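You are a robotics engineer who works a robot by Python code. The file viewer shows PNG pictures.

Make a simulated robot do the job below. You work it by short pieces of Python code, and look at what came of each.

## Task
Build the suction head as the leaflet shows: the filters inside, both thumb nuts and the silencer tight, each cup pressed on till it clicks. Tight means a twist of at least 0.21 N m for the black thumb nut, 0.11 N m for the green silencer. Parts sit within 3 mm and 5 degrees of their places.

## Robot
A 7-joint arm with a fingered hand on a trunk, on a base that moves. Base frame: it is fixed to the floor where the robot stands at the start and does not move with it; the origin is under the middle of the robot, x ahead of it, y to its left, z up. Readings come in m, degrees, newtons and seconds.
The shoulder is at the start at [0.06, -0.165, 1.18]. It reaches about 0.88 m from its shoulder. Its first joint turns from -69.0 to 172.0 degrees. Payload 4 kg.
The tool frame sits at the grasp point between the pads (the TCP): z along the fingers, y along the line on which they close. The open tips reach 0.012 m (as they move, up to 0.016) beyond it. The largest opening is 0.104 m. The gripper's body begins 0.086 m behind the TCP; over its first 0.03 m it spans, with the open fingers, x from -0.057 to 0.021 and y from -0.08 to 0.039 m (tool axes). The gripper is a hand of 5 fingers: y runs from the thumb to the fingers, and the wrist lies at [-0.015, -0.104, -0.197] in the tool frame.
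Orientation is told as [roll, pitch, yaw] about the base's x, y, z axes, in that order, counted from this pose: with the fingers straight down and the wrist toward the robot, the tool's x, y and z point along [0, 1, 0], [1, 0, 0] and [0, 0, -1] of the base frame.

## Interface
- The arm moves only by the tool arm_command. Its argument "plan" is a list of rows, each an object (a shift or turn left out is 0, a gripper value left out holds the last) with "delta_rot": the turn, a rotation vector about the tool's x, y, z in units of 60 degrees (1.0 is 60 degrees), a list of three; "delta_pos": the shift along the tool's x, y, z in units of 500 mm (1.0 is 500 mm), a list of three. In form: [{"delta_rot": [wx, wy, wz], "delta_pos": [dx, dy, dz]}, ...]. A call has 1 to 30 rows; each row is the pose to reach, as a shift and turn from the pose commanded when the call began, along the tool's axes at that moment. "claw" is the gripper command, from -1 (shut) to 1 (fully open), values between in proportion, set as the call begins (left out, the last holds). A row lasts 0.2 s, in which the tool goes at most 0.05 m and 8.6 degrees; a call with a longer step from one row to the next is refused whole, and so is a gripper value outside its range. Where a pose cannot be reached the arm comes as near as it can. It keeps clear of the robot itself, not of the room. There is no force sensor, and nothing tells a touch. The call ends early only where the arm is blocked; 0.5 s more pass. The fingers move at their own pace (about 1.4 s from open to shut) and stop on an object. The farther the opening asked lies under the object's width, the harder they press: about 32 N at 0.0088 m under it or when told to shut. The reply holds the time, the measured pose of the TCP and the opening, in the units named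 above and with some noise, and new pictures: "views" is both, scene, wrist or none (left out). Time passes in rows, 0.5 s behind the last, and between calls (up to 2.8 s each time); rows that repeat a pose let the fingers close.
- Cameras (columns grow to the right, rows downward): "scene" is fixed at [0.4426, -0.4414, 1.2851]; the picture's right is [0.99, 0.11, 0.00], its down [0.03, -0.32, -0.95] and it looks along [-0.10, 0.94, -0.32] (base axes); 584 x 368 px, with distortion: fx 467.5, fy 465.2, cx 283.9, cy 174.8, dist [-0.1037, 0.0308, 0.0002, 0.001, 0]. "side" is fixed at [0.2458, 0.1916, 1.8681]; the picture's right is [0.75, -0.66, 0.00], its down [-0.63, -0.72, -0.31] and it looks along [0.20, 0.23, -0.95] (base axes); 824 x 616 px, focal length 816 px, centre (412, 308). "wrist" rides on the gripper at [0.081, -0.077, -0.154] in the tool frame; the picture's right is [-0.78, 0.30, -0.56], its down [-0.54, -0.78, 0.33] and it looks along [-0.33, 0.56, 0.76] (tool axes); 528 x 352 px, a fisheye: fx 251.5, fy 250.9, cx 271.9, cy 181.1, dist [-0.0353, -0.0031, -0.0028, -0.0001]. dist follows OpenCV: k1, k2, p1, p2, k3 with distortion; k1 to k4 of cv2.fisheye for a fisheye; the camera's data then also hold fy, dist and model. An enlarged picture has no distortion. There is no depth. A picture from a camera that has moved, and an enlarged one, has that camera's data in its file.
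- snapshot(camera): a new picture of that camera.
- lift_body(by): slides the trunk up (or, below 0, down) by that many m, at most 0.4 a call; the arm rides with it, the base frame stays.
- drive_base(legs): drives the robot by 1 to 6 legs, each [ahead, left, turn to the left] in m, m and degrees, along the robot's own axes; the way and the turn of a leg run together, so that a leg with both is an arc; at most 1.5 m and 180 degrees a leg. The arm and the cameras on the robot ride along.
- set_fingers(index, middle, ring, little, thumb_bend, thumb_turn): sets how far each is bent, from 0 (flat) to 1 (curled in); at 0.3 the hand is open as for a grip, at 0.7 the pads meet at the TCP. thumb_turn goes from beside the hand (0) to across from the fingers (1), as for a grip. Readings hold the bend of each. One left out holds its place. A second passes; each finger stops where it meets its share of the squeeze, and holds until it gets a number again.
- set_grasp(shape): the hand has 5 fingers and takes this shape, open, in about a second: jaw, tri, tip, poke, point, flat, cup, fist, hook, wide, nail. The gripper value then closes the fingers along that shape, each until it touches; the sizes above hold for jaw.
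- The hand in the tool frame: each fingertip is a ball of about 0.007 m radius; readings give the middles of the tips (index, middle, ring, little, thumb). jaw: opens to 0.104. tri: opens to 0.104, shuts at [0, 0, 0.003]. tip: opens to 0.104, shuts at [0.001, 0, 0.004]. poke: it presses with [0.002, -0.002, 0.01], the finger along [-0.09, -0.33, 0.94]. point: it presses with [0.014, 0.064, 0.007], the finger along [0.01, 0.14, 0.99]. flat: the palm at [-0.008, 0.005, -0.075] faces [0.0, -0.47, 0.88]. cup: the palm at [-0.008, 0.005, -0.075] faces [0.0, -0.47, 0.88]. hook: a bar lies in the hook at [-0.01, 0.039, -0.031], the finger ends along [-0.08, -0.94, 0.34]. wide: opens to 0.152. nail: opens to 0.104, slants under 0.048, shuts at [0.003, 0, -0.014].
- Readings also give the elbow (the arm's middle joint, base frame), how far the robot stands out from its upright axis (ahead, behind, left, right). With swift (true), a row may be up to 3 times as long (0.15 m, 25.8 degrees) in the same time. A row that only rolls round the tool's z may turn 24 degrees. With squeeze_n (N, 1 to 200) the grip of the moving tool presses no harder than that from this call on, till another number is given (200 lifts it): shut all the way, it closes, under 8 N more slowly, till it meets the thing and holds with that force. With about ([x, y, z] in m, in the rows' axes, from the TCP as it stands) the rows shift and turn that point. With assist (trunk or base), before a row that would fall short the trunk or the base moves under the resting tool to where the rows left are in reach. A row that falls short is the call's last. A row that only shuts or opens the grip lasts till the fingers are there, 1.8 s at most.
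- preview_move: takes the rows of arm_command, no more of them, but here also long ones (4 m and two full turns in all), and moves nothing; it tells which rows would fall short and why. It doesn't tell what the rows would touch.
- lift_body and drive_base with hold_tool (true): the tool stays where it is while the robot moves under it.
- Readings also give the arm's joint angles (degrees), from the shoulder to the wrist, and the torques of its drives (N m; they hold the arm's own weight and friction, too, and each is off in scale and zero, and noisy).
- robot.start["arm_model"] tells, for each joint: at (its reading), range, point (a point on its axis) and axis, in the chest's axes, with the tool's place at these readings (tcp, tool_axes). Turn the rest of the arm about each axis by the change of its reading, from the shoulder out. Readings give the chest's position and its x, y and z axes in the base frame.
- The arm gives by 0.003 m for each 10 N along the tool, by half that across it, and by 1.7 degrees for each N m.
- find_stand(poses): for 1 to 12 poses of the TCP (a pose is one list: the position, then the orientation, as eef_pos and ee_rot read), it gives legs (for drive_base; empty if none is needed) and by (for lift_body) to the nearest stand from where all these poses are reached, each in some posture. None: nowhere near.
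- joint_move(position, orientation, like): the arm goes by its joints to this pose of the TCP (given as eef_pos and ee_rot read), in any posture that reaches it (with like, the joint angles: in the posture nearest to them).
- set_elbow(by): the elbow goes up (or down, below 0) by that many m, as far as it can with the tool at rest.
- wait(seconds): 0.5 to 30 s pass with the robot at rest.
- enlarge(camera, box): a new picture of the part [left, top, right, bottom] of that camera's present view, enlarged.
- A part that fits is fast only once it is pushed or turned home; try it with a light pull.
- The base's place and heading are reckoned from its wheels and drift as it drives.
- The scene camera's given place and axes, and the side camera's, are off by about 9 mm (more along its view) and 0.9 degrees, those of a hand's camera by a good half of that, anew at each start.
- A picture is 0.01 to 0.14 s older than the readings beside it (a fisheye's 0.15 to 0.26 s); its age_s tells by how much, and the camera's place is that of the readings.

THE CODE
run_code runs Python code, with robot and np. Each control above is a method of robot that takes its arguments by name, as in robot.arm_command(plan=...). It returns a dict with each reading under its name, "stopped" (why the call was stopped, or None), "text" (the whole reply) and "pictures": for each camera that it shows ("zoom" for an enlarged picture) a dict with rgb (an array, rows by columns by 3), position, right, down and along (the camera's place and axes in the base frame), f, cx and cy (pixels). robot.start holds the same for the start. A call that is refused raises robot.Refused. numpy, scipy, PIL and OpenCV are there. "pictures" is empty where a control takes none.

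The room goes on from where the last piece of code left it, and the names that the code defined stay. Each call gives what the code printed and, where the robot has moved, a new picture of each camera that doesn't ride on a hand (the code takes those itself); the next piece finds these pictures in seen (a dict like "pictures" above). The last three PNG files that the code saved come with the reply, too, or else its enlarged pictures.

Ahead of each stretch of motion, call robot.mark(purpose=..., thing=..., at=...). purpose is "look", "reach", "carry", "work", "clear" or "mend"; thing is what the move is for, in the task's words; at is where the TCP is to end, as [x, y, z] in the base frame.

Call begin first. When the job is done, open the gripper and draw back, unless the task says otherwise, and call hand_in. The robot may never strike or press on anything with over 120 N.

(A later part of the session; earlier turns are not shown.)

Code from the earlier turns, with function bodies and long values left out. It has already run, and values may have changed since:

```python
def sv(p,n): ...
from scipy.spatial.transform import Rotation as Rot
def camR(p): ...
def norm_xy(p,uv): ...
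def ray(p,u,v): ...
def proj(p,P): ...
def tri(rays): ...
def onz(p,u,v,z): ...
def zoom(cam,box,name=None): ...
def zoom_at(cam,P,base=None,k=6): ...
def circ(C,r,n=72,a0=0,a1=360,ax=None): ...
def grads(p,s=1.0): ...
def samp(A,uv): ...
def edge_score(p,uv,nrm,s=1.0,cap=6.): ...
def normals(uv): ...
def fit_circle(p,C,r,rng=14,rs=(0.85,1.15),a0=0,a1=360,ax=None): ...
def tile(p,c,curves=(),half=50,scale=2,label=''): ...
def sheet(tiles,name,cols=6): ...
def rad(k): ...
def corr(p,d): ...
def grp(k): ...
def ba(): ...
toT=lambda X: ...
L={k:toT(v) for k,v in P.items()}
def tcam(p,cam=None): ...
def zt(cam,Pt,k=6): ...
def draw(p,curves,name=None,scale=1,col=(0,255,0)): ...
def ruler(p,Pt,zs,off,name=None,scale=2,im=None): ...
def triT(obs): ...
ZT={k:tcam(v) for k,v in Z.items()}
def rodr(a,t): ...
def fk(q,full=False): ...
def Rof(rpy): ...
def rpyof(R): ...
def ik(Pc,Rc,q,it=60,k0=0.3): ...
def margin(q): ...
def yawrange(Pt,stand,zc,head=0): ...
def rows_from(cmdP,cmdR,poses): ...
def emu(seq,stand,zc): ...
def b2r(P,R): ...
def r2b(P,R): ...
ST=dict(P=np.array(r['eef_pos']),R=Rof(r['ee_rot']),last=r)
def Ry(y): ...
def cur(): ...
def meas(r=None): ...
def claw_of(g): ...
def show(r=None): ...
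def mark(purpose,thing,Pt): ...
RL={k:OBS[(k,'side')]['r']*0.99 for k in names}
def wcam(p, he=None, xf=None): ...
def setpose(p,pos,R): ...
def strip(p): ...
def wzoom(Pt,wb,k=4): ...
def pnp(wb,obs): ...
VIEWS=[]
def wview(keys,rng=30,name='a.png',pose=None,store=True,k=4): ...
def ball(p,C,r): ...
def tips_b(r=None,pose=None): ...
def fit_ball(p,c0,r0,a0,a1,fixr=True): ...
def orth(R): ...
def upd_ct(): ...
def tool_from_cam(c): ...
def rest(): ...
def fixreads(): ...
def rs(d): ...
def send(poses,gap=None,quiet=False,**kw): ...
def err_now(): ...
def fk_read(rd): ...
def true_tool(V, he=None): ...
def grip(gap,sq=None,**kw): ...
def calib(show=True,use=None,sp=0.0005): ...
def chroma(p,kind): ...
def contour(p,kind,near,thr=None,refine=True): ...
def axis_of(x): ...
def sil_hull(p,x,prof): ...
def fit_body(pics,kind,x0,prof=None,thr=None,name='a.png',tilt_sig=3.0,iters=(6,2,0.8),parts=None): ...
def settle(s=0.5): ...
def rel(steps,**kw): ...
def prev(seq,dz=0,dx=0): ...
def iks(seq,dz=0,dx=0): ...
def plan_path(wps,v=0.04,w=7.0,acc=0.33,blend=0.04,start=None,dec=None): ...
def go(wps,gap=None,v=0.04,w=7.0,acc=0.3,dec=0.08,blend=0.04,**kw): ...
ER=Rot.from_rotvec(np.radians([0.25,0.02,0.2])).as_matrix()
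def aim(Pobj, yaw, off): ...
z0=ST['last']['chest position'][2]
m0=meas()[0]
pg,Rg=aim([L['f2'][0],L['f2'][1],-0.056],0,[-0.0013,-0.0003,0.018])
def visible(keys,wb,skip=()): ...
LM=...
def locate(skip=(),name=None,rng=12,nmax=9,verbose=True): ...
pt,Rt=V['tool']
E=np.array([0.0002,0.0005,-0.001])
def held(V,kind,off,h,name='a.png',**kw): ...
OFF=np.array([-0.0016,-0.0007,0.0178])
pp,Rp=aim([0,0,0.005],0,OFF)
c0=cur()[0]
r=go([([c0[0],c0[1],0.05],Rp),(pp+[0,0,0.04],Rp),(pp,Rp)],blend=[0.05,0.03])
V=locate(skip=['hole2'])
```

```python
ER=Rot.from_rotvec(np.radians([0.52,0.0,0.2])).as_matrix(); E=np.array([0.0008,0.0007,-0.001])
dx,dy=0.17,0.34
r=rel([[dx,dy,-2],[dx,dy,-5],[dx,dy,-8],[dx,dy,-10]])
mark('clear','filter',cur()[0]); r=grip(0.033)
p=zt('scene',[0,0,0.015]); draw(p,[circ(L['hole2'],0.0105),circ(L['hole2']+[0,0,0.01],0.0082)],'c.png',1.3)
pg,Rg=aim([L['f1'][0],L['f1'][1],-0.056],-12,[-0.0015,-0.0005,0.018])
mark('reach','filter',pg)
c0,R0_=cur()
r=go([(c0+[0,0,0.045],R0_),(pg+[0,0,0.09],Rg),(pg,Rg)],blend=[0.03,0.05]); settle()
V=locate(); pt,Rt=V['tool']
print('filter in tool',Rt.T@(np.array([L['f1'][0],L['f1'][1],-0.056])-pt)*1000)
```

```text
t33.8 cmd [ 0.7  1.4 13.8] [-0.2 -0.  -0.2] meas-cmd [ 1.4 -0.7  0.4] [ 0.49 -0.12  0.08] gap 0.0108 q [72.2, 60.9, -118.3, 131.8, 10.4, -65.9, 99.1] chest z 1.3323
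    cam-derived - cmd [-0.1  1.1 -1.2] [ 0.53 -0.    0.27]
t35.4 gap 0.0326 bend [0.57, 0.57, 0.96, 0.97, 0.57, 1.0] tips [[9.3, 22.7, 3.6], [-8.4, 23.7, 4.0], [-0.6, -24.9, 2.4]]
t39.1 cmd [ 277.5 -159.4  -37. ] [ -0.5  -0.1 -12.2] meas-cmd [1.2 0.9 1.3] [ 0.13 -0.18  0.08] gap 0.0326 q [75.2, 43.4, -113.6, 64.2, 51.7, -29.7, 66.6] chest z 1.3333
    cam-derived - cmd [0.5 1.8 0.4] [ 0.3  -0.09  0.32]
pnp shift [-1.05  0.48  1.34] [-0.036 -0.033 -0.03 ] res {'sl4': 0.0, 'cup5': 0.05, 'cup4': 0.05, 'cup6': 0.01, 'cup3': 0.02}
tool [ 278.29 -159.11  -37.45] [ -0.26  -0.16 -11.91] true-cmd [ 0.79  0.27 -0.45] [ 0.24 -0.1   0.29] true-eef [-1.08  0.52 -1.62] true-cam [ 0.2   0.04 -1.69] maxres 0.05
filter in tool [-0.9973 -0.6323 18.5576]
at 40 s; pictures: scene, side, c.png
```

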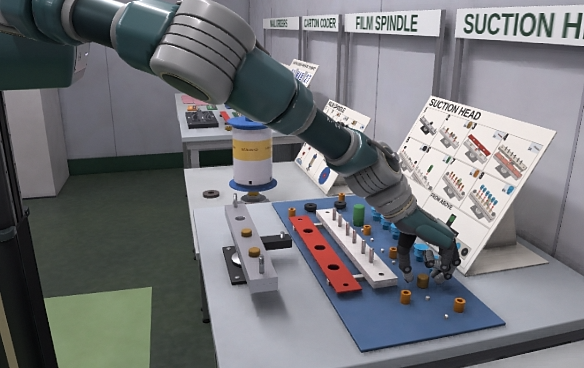

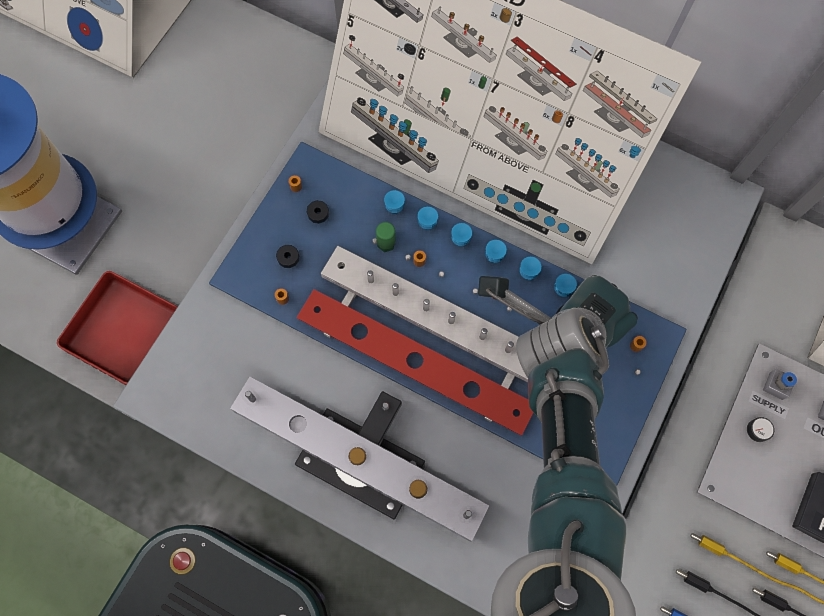

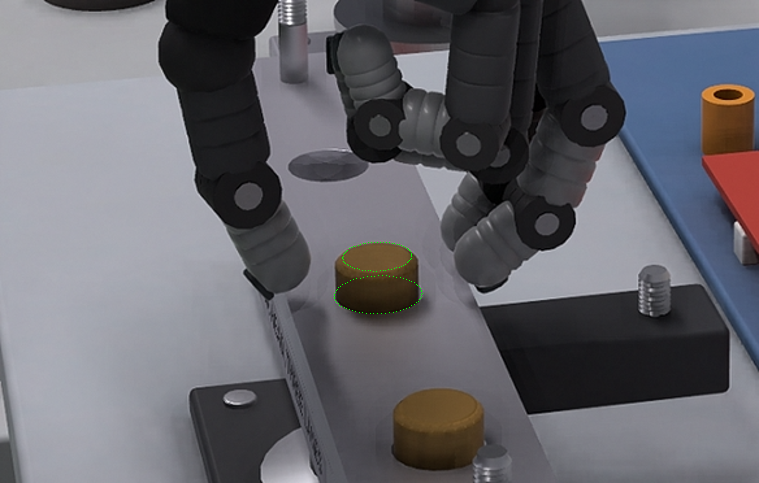

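```python
ER=Rot.from_rotvec(np.radians([0.35,-0.04,0.24])).as_matrix()
LM=[k for k in LM if k not in('hole2',)]+['nutA','nutB']
r=grip(0.0,12)
OFF=np.array([-0.0018,-0.0012,0.0185])
pp,Rp=aim([0,0.08,0.0045],0,OFF); mark('carry','filter',pp-[0,0,0.01])
c0,R0_=cur()
r=go([([c0[0],c0[1],0.05],R0_),(pp+[0,0,0.04],Rp),(pp,Rp)],blend=[0.04,0.03]); settle()
V=locate(skip=['hole1'],name='b.png'); x,o=held(V,'filter',OFF,0.02)
```

```text
t41.0 gap 0.0113 bend [0.67, 0.65, 0.97, 0.98, 0.64, 1.0] tips [[8.9, 10.0, 4.3], [-8.8, 13.1, 3.8], [0.4, -15.2, 2.8]]
t44.9 cmd [ 0.4 81.1 24. ] [-0.4  0.  -0.2] meas-cmd [0.2 2.  3.2] [ 0.29 -0.08  0.12] gap 0.0113 q [72.0, 45.1, -115.7, 131.6, 15.6, -78.9, 105.3] chest z 1.3327
    cam-derived - cmd [-1.5  1.5  1.4] [0.46 0.12 0.32]
pnp shift [ 0.59 -0.67  1.25] [ 0.027  0.064 -0.078] res {'sl2': 0.14, 'gashL': 0.06, 'nutB': 0.08, 'covhL': 0.03, 'nutA': 0.08, 'sl3': 0.1, 'cup1': 0.2, 'cup2': 0.06, 'cup3': 0.08}
tool [ 0.35 82.32 24.94] [0.21 0.19 0.03] true-cmd [-0.05  1.22  0.94] [0.56 0.15 0.27] true-eef [-0.64 -0.89 -2.28] true-cam [ 1.24 -0.37 -0.56] maxres 0.20
body bottom [ 0.11 80.95  6.31] tilt [1.92 0.5 ] sd [0.05 0.04 0.03 0.2  0.25]
in tool [-1.44 -0.18 18.63]
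at 45 s; pictures: scene, side, b.png, a.png
```

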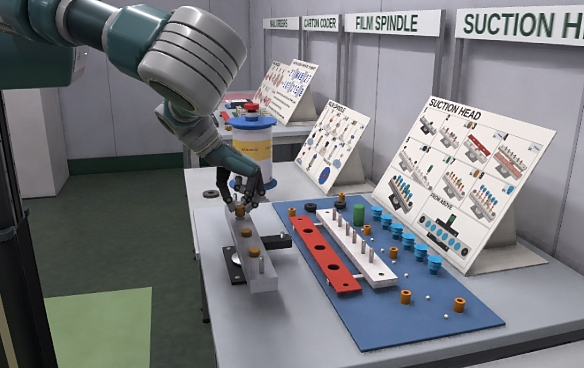

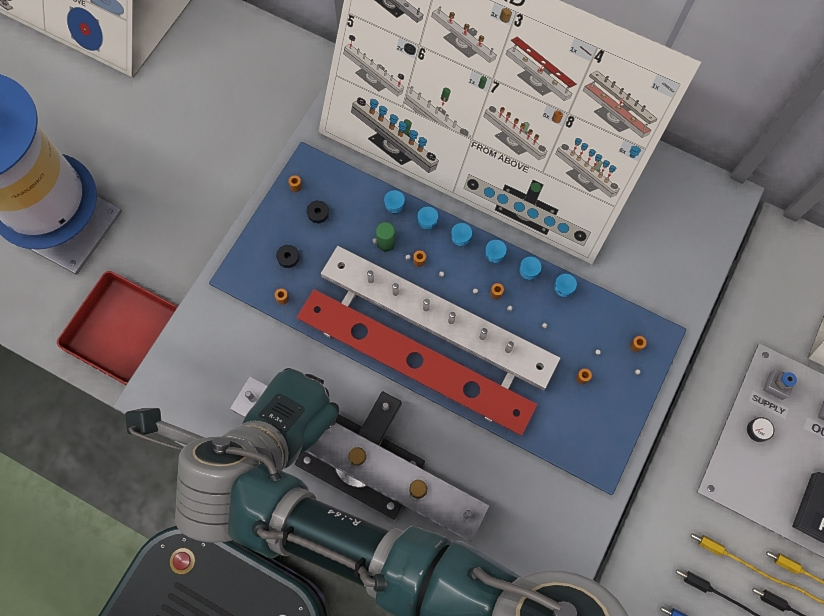

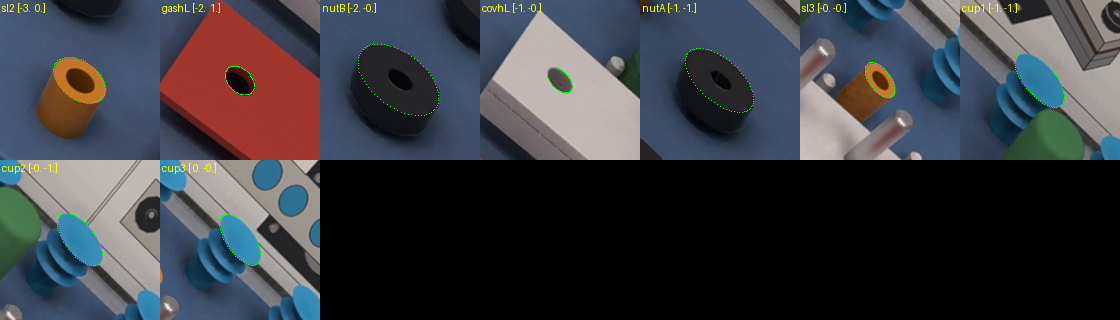

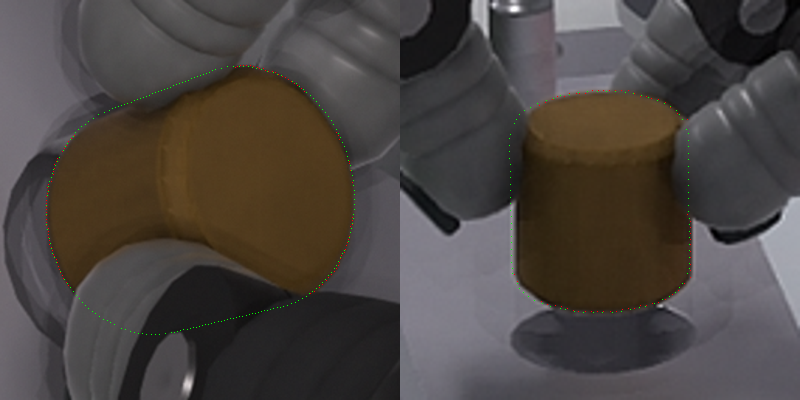

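```python
dx,dy=-0.3,-0.7
r=rel([[dx,dy,-2],[dx,dy,-5],[dx,dy,-8.5],[dx,dy,-11]])
p=zt('scene',[0,0.08,0.015]); draw(p,[circ(L['hole1'],0.0105)],'b.png',1.3)
xx=fit_body([p],'filter',[0,0.08,-0.005,0,0],name=None,tilt_sig=1)
if xx[2]<-0.002:
    mark('clear','filter',cur()[0]); r=grip(0.04)
    V=locate(skip=['hole1'])
    p=zt('scene',[0,0.08,0.015]); draw(p,[circ(L['hole1'],0.0105),circ(L['hole1']+[0,0,0.01],0.0082)],'c.png',1.3)
```

```text
t46.8 cmd [ 0.1 80.4 13. ] [-0.4  0.  -0.2] meas-cmd [0.6 1.  0.9] [ 0.29 -0.08  0.12] gap 0.011 q [71.8, 44.6, -117.2, 130.4, 14.3, -77.9, 106.4] chest z 1.331
    cam-derived - cmd [-0.4  2.6 -0.3] [0.54 0.18 0.26]
body bottom [ 15.77 197.34 -53.75] tilt [-2.96  3.05] sd [0.56 4.07 1.71 0.89 0.56]
t48.5 gap 0.0399 bend [0.54, 0.54, 0.96, 0.96, 0.55, 1.0] tips [[7.9, 26.5, 3.1], [-8.9, 27.6, 3.4], [0.0, -27.8, 3.7]]
pnp shift [1.78 1.16 0.69] [-0.102  0.037  0.005] res {'sl2': 0.18, 'gashL': 0.05, 'nutB': 0.11, 'covhL': 0.02, 'nutA': 0.04, 'sl3': 0.09, 'cup1': 0.19, 'cup2': 0.06, 'cup3': 0.09}
tool [ 0.  80.9 12.9] [0.25 0.17 0.09] true-cmd [-0.1  0.5 -0.1] [0.6  0.13 0.33] true-eef [-0.71 -0.37 -1.13] true-cam [ 0.26 -1.98  0.08] maxres 0.19
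at 49 s; pictures: scene, side, b.png, c.png
```

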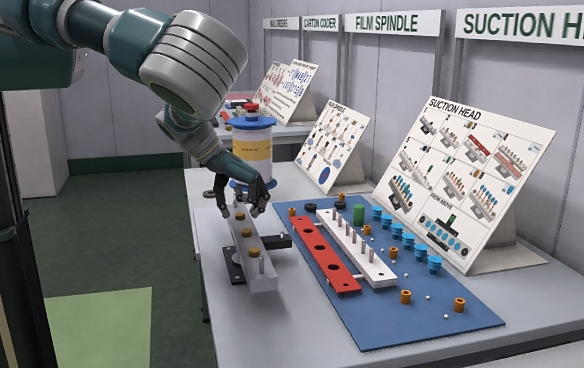

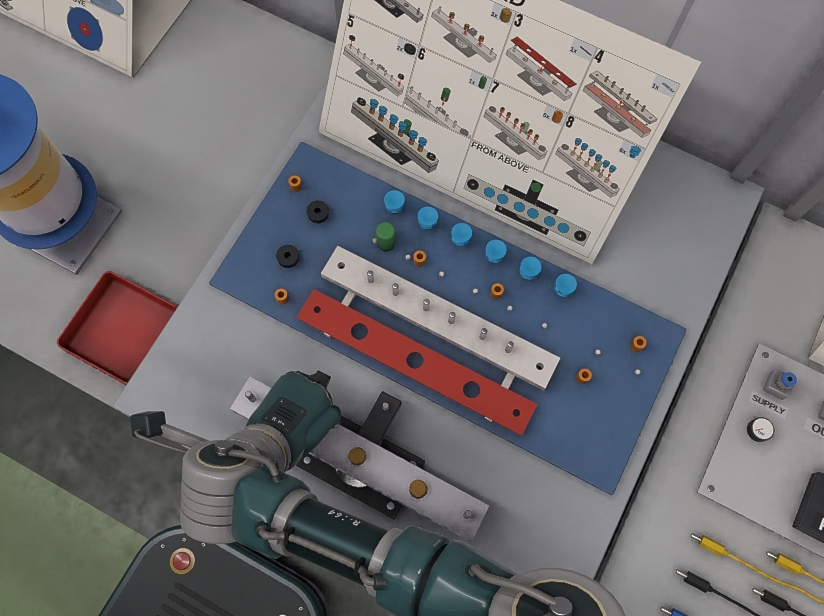

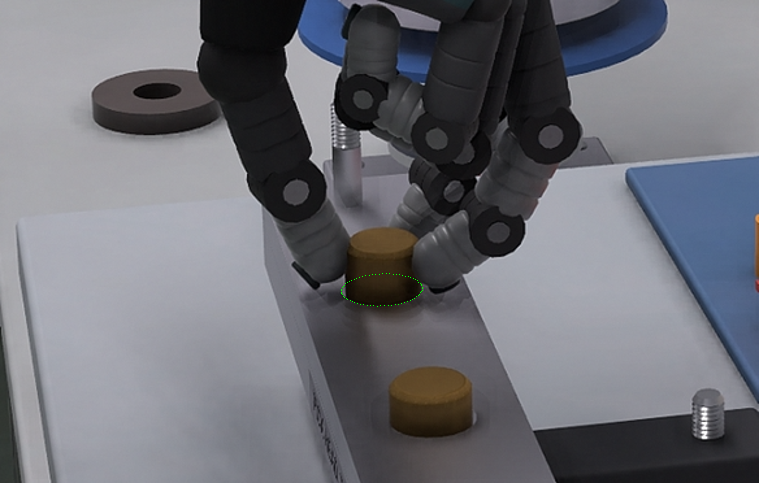

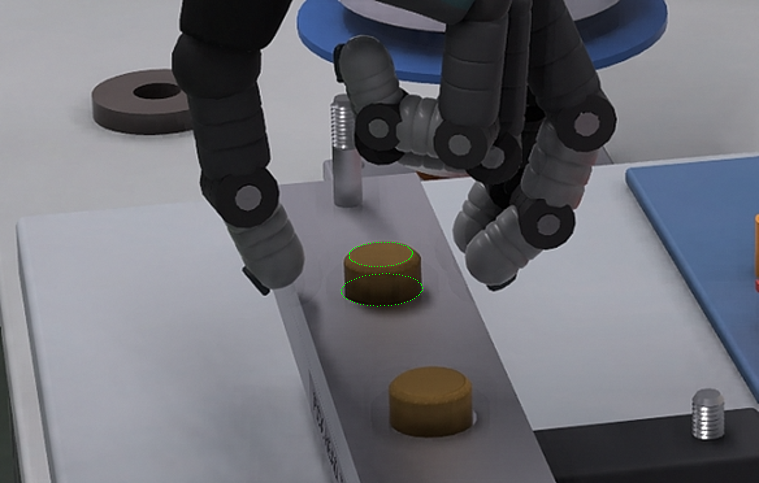

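```python
LM=[k for k in LM if k!='hole1']
E=np.array([0.0005,0.0007,-0.0005]); ER=Rot.from_rotvec(np.radians([0.45,0.03,0.25])).as_matrix()
for uv in [(478,106),(535,135)]: print('bracket end',onz(ZT['s1'],*uv,-0.012)*1000)
for uv in [(301,538),(322,547)]: print('rail L',onz(ZT['s2'],*uv,-0.046)*1000)
for uv in [(181,549),(201,559)]: print('rail R',onz(ZT['s3'],*uv,-0.046)*1000)
ph,Rh=aim([0.174,-0.029,-0.018],0,[0,0.059,0.0035])
pg=ph-[0,0,0.0265]; mark('reach','gasket',pg)
c0,R0_=cur()
r=go([(c0+[0,0,0.04],R0_),(ph+[0,0,0.062],Rh),(ph,Rh)],gap=0.104,blend=[0.03,0.04]); settle()
V=locate(); pt,Rt=V['tool']; print(ST['last']['fingertips'],ST['last']['bend'])
tp=tips_b(pose=(pt,Rt)); print(np.array(tp)*1000)
p=zt('scene',tp[1]+[-0.01,0,0.0]); draw(p,[ball(p,tp[i],0.007) for i in (0,1,4)],'a.png',2)
p=wzoom(tp[0],V['pose'],4); draw(p,[ball(p,tp[i],0.007) for i in (0,1,4)],'b.png',1.4)
```

```text
bracket end [ 83.0761  12.7946 -12.    ]
bracket end [ 83.4777 -13.4893 -12.    ]
rail L [118.5984 118.3064 -46.    ]
rail L [119.3381 108.7199 -46.    ]
rail R [ 119.3149 -110.7215  -46.    ]
rail R [ 119.48   -119.5915  -46.    ]
t51.2 cmd [114.5 -29.7 -14. ] [-0.4 -0.  -0.2] meas-cmd [1.4 1.2 0.4] [ 0.49 -0.01  0.23] gap 0.0967 q [76.3, 55.0, -116.2, 109.7, 22.1, -49.5, 90.4] chest z 1.3296
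    cam-derived - cmd [ 1.1  2.8 -0.1] [0.71 0.14 0.3 ]
pnp shift [0.47 1.26 0.64] [ 0.004 -0.006  0.033] res {'gasb1': 0.07, 'gashL': 0.04, 'sl2': 0.08, 'covhL': 0.06, 'nutB': 0.16, 'sl3': 0.11, 'cup2': 0.06, 'cup3': 0.03, 'cup4': 0.06}
tool [114.95 -28.58 -14.74] [0.22 0.13 0.04] true-cmd [ 0.45  1.12 -0.74] [0.67 0.16 0.29] true-eef [-0.79  0.32 -1.16] true-cam [-0.53 -1.39 -0.62] maxres 0.16
[[0.008, 0.0539, 0.0037], [-0.0092, 0.059, 0.0042], [-0.025, -0.0071, -0.0549], [-0.0365, -0.0079, -0.0618], [-0.0005, -0.0595, 0.0012]] [0.32, 0.3, 0.95, 0.96, 0.34, 0.98]
[[168.8379 -20.5205 -18.5326]
 [173.9501 -37.7144 -19.111 ]
 [107.997  -53.7953  40.0773]
 [107.2216 -65.3226  46.9345]
 [ 55.4505 -29.1189 -15.8079]]
at 61 s; pictures: scene, side, a.png, b.png
```

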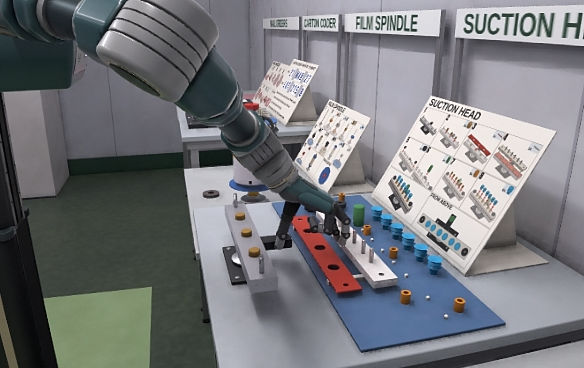

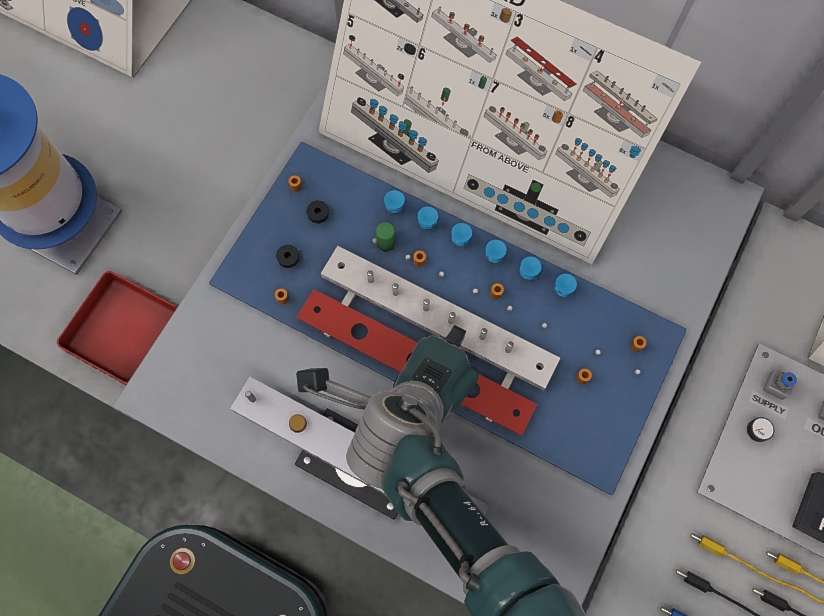

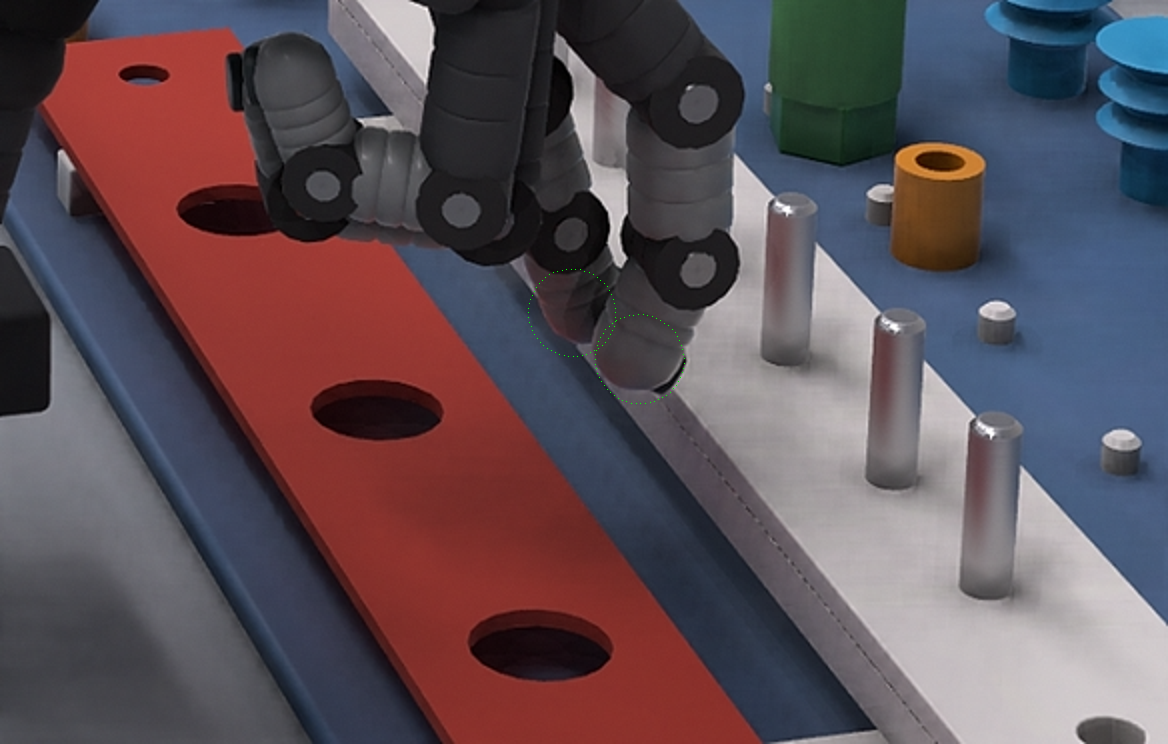

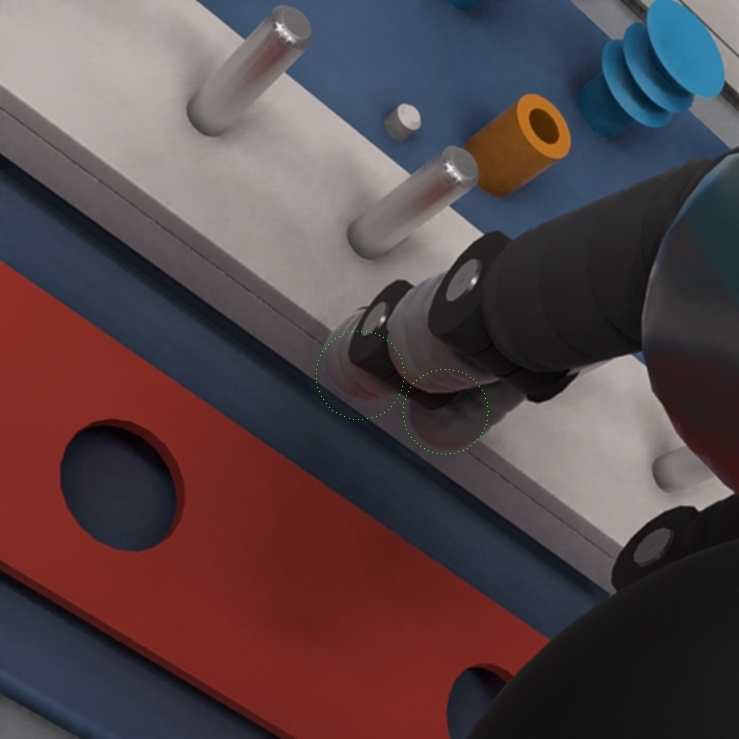

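```python
def fingers(**kw):
    r=robot.set_fingers(**kw); ST['last']=r; print('t%.1f gap'%r['time'],r['finger_gap'],'bend',r['bend'],'tips',[np.round(np.array(r['fingertips'][i])*1000,1).tolist() for i in (0,1,2,4)],r['stopped']); return r
r=fingers(index=0.29,middle=0.29,thumb_bend=0.62)
V=locate(); pt,Rt=V['tool']
tp=tips_b(pose=(pt,Rt)); print(np.array(tp)*1000)
p=zt('scene',tp[1]+[-0.035,0,0.0]); draw(p,[ball(p,tp[i],0.007) for i in (0,1,4)],'a.png',2)
```

```text
t64.4 gap 0.0662 bend [0.28, 0.28, 0.95, 0.96, 0.52, 0.98] tips [[6.5, 60.5, 2.4], [-10.7, 61.5, 4.1], [-25.0, -7.1, -54.9], [4.6, -19.9, 2.7]] None
pnp shift [0.46 1.42 0.7 ] [-0.012 -0.014  0.006] res {'gasb1': 0.09, 'gashL': 0.05, 'sl2': 0.08, 'covhL': 0.06, 'nutB': 0.22, 'sl3': 0.15, 'cup2': 0.08, 'cup3': 0.01, 'cup4': 0.06}
tool [114.95 -28.55 -14.84] [0.24 0.11 0.03] true-cmd [ 0.45  1.15 -0.84] [0.69 0.13 0.28] true-eef [-0.83  0.25 -1.25] true-cam [-0.52 -1.37 -0.71] maxres 0.22
[[175.4437 -22.0068 -17.3196]
 [176.4507 -39.1989 -19.0931]
 [107.9676 -53.7855  39.9726]
 [107.1871 -65.3146  46.826 ]
 [ 95.0444 -23.9534 -17.48  ]]
at 64 s; pictures: scene, side, a.png
```

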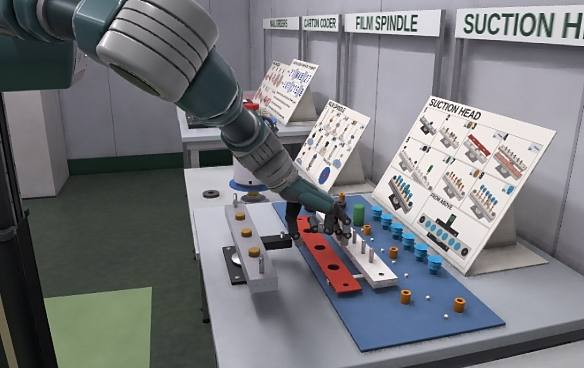

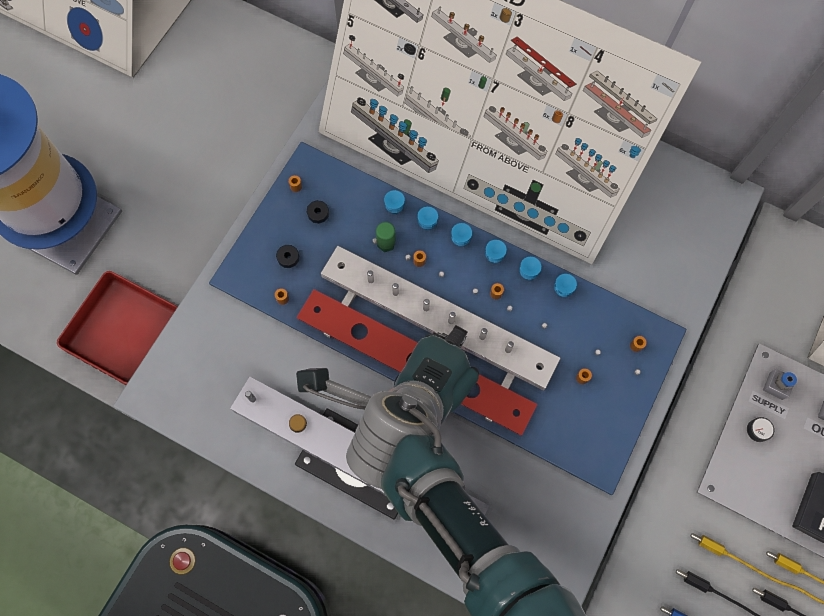

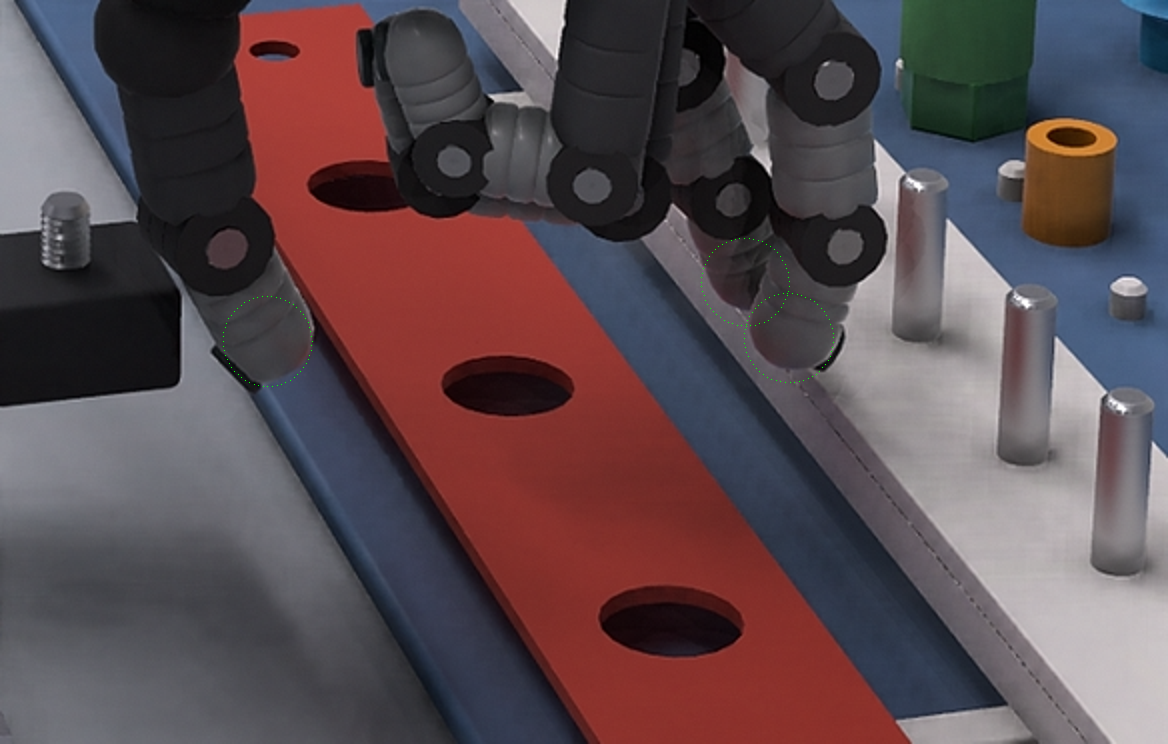

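```python
r=rel([[-2,-2,-4],[-3.6,-4,-11],[-4.0,-4,-18],[-4.4,-4,-23],[-5,-4,-26],[-5.3,-4,-27.3]]); settle()
V=locate(skip=['gasb1','gashL','gasb2'],name='c.png'); pt,Rt=V['tool']
tp=tips_b(pose=(pt,Rt)); print(np.array(tp)*1000)
p=zt('scene',tp[1]+[-0.035,0,0.01]); draw(p,[ball(p,tp[i],0.007) for i in (0,1,4)]+[circ(L[k],RL[k]) for k in ('gasb1','gasb2','gasb3','gashL')],'a.png',2)
```

```text
t66.1 cmd [109.2 -33.7 -41.3] [-0.4 -0.  -0.2] meas-cmd [ 1.6  1.2 -1. ] [ 0.39 -0.01  0.13] gap 0.0656 q [72.8, 53.8, -117.1, 106.6, 17.5, -47.4, 93.8] chest z 1.3316
    cam-derived - cmd [ 1.   2.5 -1.4] [0.6  0.24 0.24]
pnp shift [0.72 1.54 0.62] [-0.103 -0.069 -0.092] res {'covhL': 0.05, 'sl3': 0.06, 'cup3': 0.07, 'cup2': 0.02, 'cup4': 0.05}
tool [109.85 -32.43 -43.12] [ 0.17  0.06 -0.02] true-cmd [ 0.65  1.27 -1.82] [0.62 0.09 0.23] true-eef [-0.85 -0.15 -0.84] true-cam [-0.31 -1.57 -0.42] maxres 0.07
[[171.8485 -25.9459 -45.5726]
 [171.3397 -43.1404 -47.3245]
 [102.7995 -57.593   11.7079]
 [102.0026 -69.1136  18.5737]
 [ 91.5472 -27.1115 -46.287 ]]
at 67 s; pictures: scene, side, c.png, a.png
```

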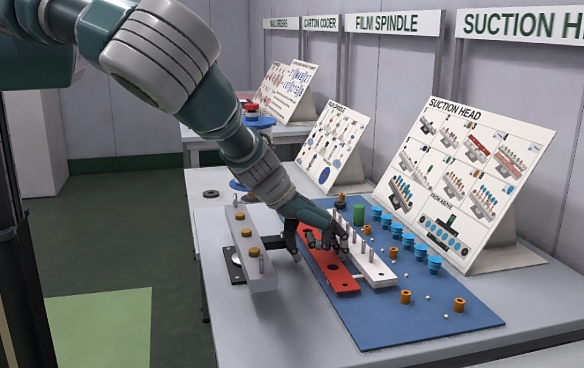

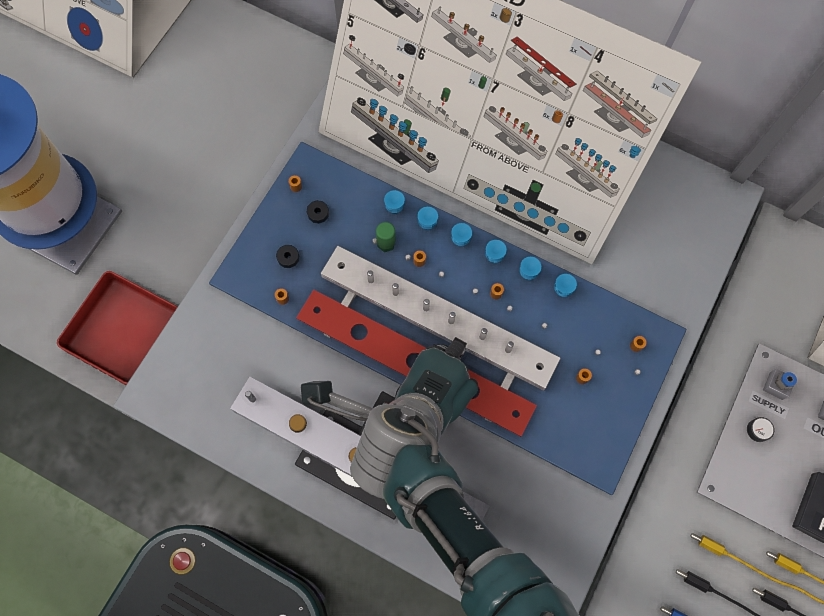

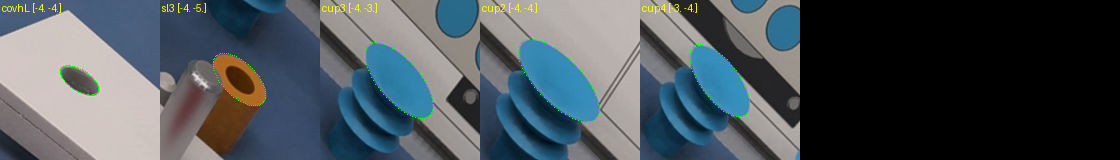

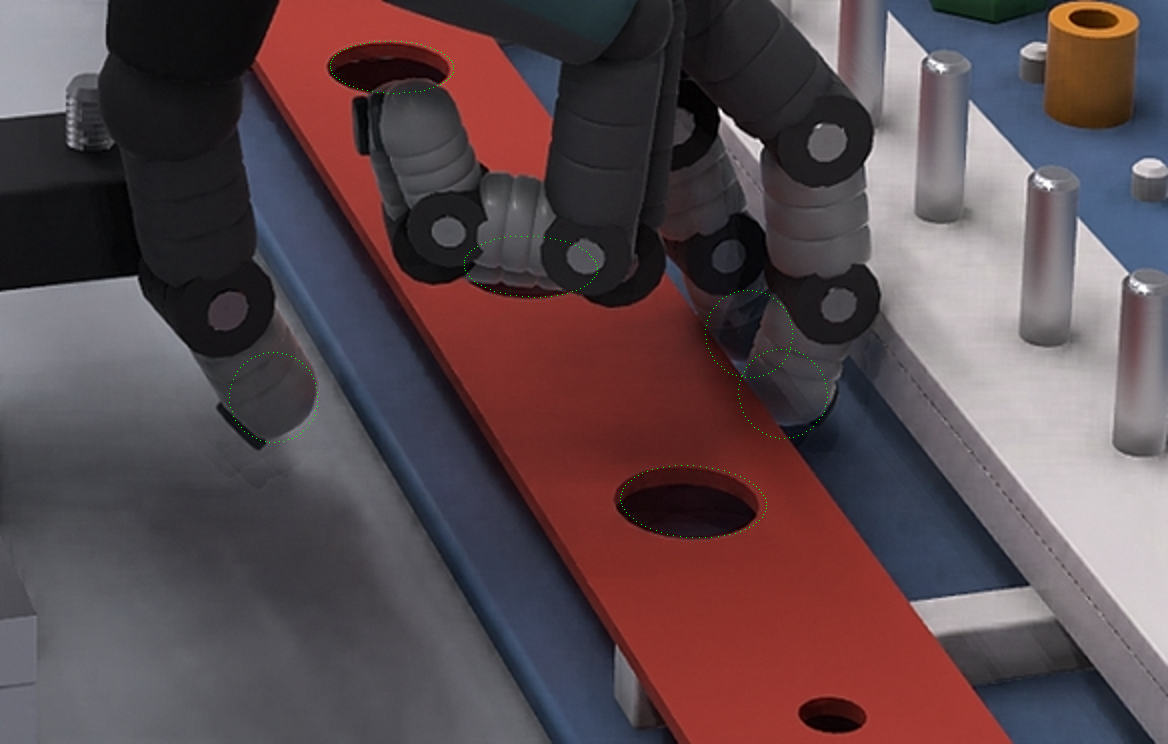

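```python
r=rel([[0,0,1.3]],squeeze_n=18)
r=fingers(index=0.385,middle=0.385,thumb_bend=0.80,thumb_turn=1.0)
```

```text
t67.0 cmd [109.2 -33.7 -40. ] [-0.4 -0.  -0.2] meas-cmd [ 0.9  2.4 -0.2] [ 0.39 -0.01  0.23] gap 0.0656 q [73.0, 53.8, -117.0, 106.8, 17.7, -47.6, 93.6] chest z 1.3316
    cam-derived - cmd [ 1.1  2.2 -1.7] [0.66 0.16 0.41]
t68.3 gap 0.0372 bend [0.29, 0.31, 0.95, 0.96, 0.82, 1.0] tips [[5.5, 61.3, 1.9], [-11.6, 58.2, 2.5], [-25.0, -7.1, -54.9], [4.0, 9.4, -2.5]] None
at 68 s; pictures: scene, side
```

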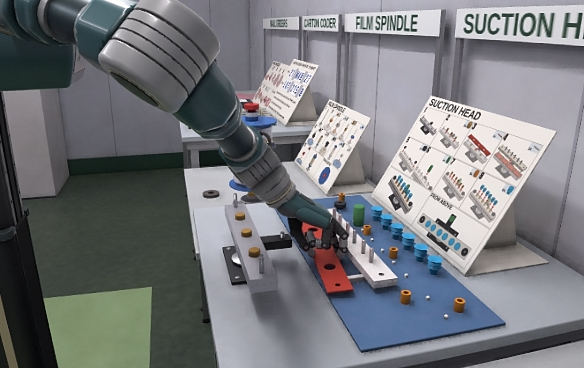

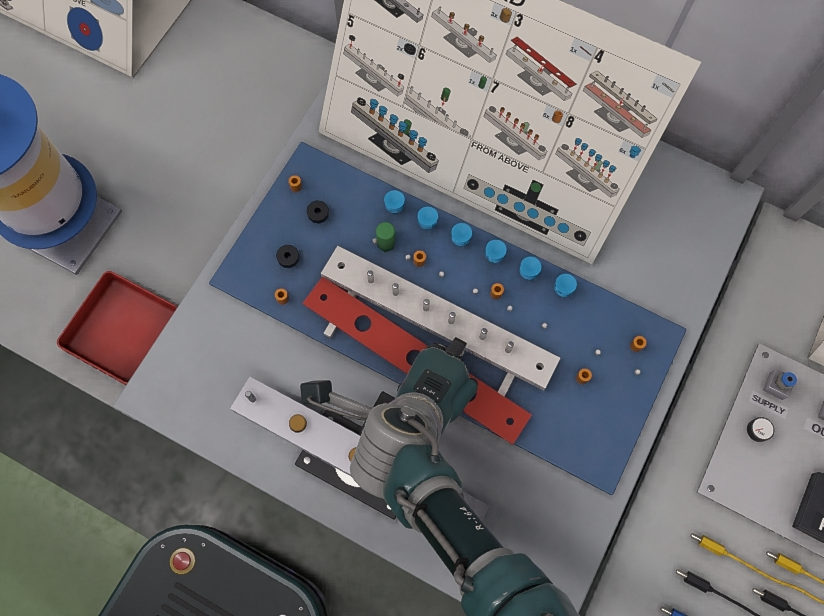

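```python
LM=[k for k in LM if not k.startswith('gas')]
V=locate(); pt,Rt=V['tool']
tp=tips_b(pose=(pt,Rt)); print(np.array(tp)*1000)
p=zt('scene',[0.135,-0.03,-0.035]); draw(p,[ball(p,tp[i],0.007) for i in (0,1,4)]+[circ(L[k],RL[k]) for k in ('gasb1','gasb2','gasb3','gashL')],'a.png',2)
p=wzoom([0.135,-0.02,-0.044],V['pose'],2.5); draw(p,[ball(p,tp[i],0.007) for i in (0,1,4)],'b.png',1.4)
```

```text
pnp shift [-0.88  0.99  0.04] [-0.01  -0.135 -0.218] res {'covhL': 0.05, 'sl3': 0.04, 'cup3': 0.11, 'cup2': 0.05, 'cup4': 0.09}
tool [109.95 -31.94 -41.44] [ 0.19 -0.06 -0.05] true-cmd [ 0.75  1.76 -1.44] [ 0.64 -0.03  0.2 ] true-eef [-0.05  0.19 -3.26] true-cam [-0.89 -0.09 -0.66] maxres 0.11
[[171.2576 -26.4944 -43.2655]
 [168.1422 -43.5894 -43.925 ]
 [102.7732 -57.1172  13.3664]
 [101.9556 -68.6391  20.2277]
 [119.3519 -27.9601 -38.9214]]
at 68 s; pictures: a.png, b.png
```

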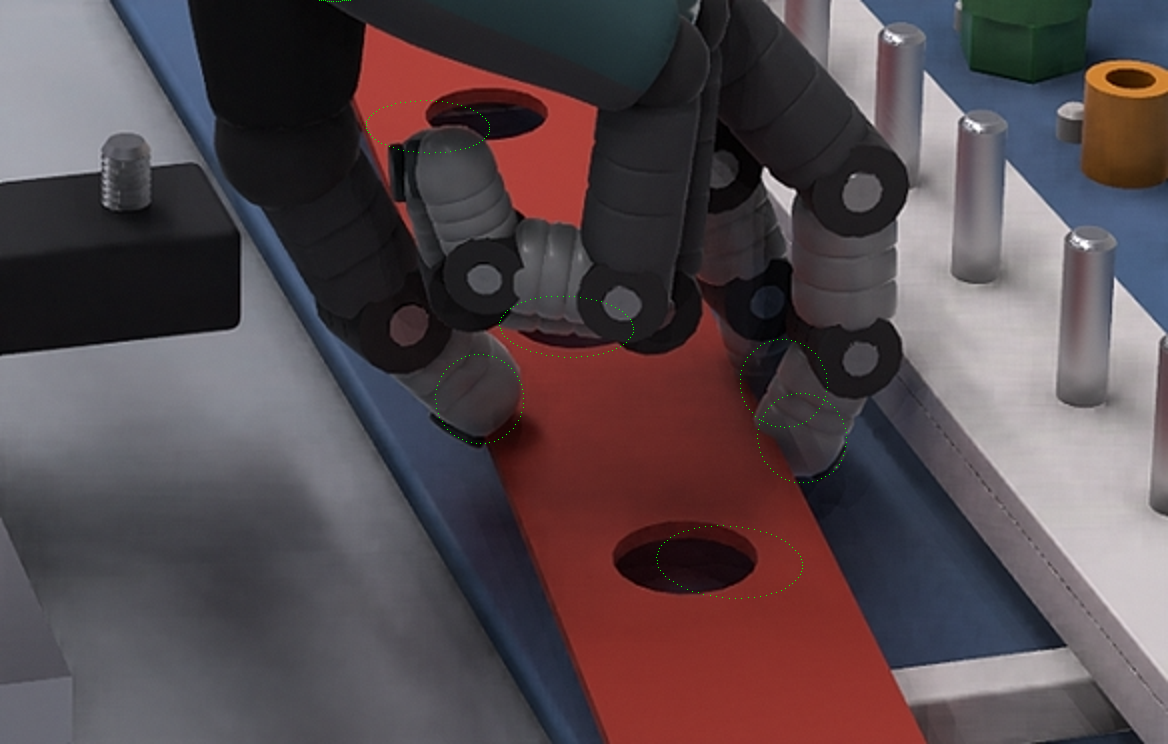

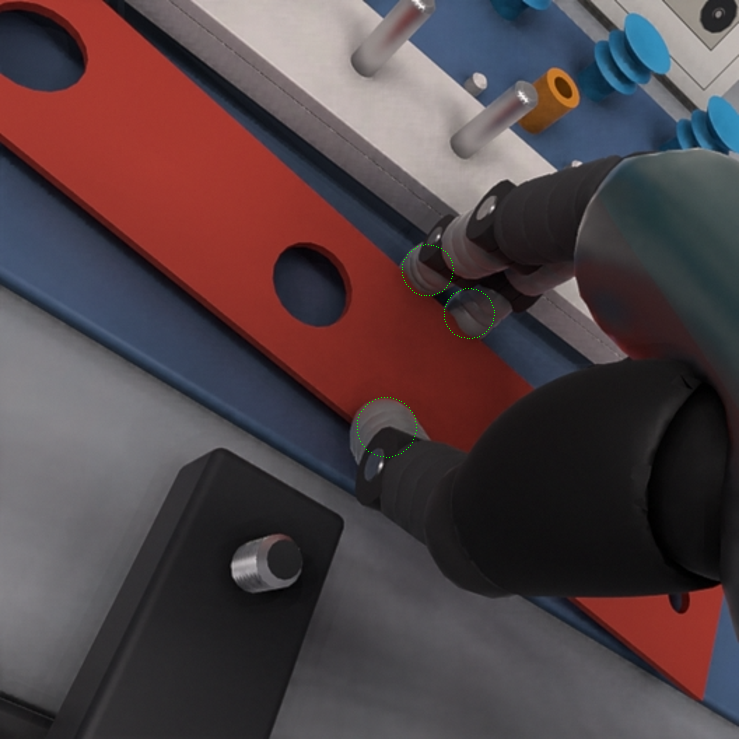

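```python
mark('mend','gasket',cur()[0])
r=fingers(thumb_bend=0.71)
r=fingers(index=0.47,middle=0.47)
V=locate(); pt,Rt=V['tool']
tp=tips_b(pose=(pt,Rt)); print(np.array(tp)*1000)
p=zt('scene',[0.135,-0.03,-0.035]); draw(p,[ball(p,tp[i],0.007) for i in (0,1,4)],'a.png',2)
p=wzoom([0.135,-0.02,-0.044],V['pose'],2.5); draw(p,[ball(p,tp[i],0.007) for i in (0,1,4)],'b.png',1.4)
```

```text
t69.6 gap 0.0588 bend [0.29, 0.31, 0.95, 0.96, 0.75, 1.0] tips [[5.5, 61.3, 1.9], [-12.3, 58.1, 3.0], [-25.0, -7.1, -54.9], [-1.3, -12.4, 5.0]] None
t70.9 gap 0.0383 bend [0.4, 0.48, 0.95, 0.96, 0.69, 1.0] tips [[6.1, 44.8, 5.2], [-10.8, 36.3, 3.9], [-25.0, -7.1, -54.9], [0.4, -8.5, 2.3]] None
pnp shift [-1.02  0.77  1.5 ] [-0.018 -0.209 -0.16 ] res {'covhL': 0.03, 'sl3': 0.06, 'cup3': 0.12, 'cup2': 0.04, 'cup4': 0.03}
tool [109.97 -31.98 -41.94] [ 0.16  0.03 -0.09] true-cmd [ 0.77  1.72 -1.94] [0.61 0.06 0.16] true-eef [-0.02 -0.71 -2.66] true-cam [ 0.14 -0.55 -1.63] maxres 0.12
[[154.7812 -25.9387 -47.1444]
 [146.2545 -42.8286 -45.8883]
 [102.8579 -57.1242  12.8911]
 [102.0423 -68.6423  19.759 ]
 [101.4734 -31.5607 -44.2364]]
at 71 s; pictures: scene, side, a.png, b.png
```

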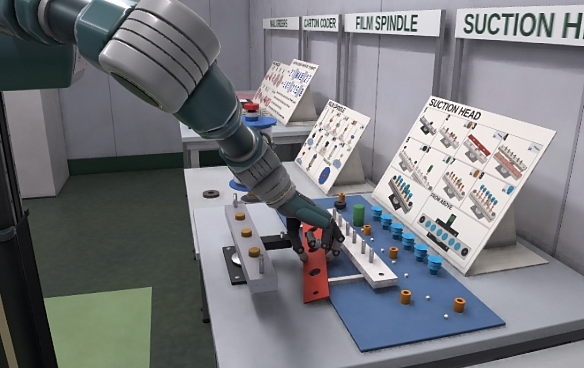

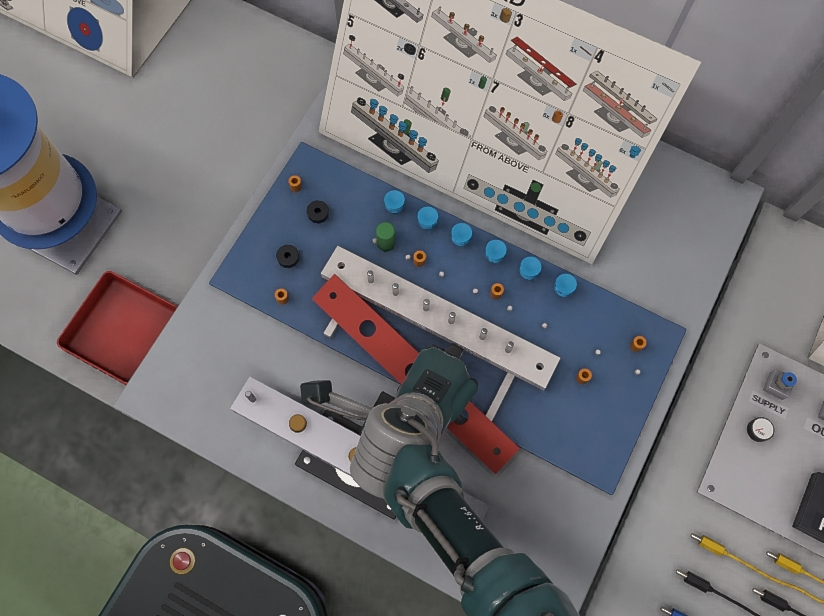

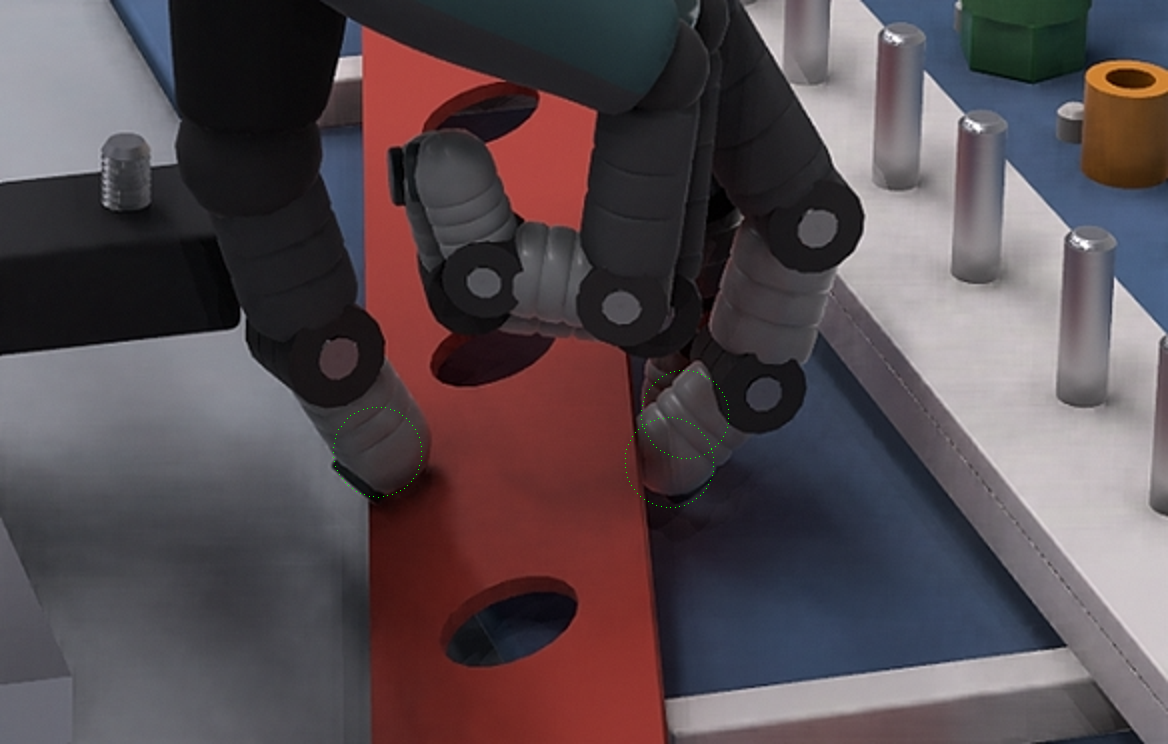

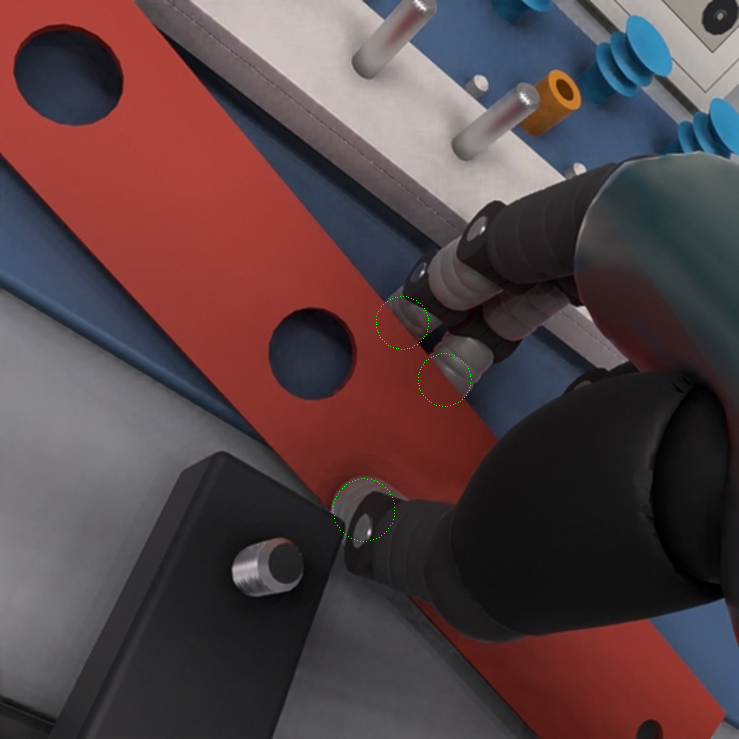

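```python
pa=zt('side',[0.17,0.12,-0.04],5); sv(pa,'a.png')
pb=zt('side',[0.09,-0.12,-0.045],5); sv(pb,'b.png')
pc=zt('scene',[0.11,-0.06,-0.045],3); draw(pc,[],'c.png',1.6)
```

```text
at 71 s; pictures: a.png, b.png, c.png
```

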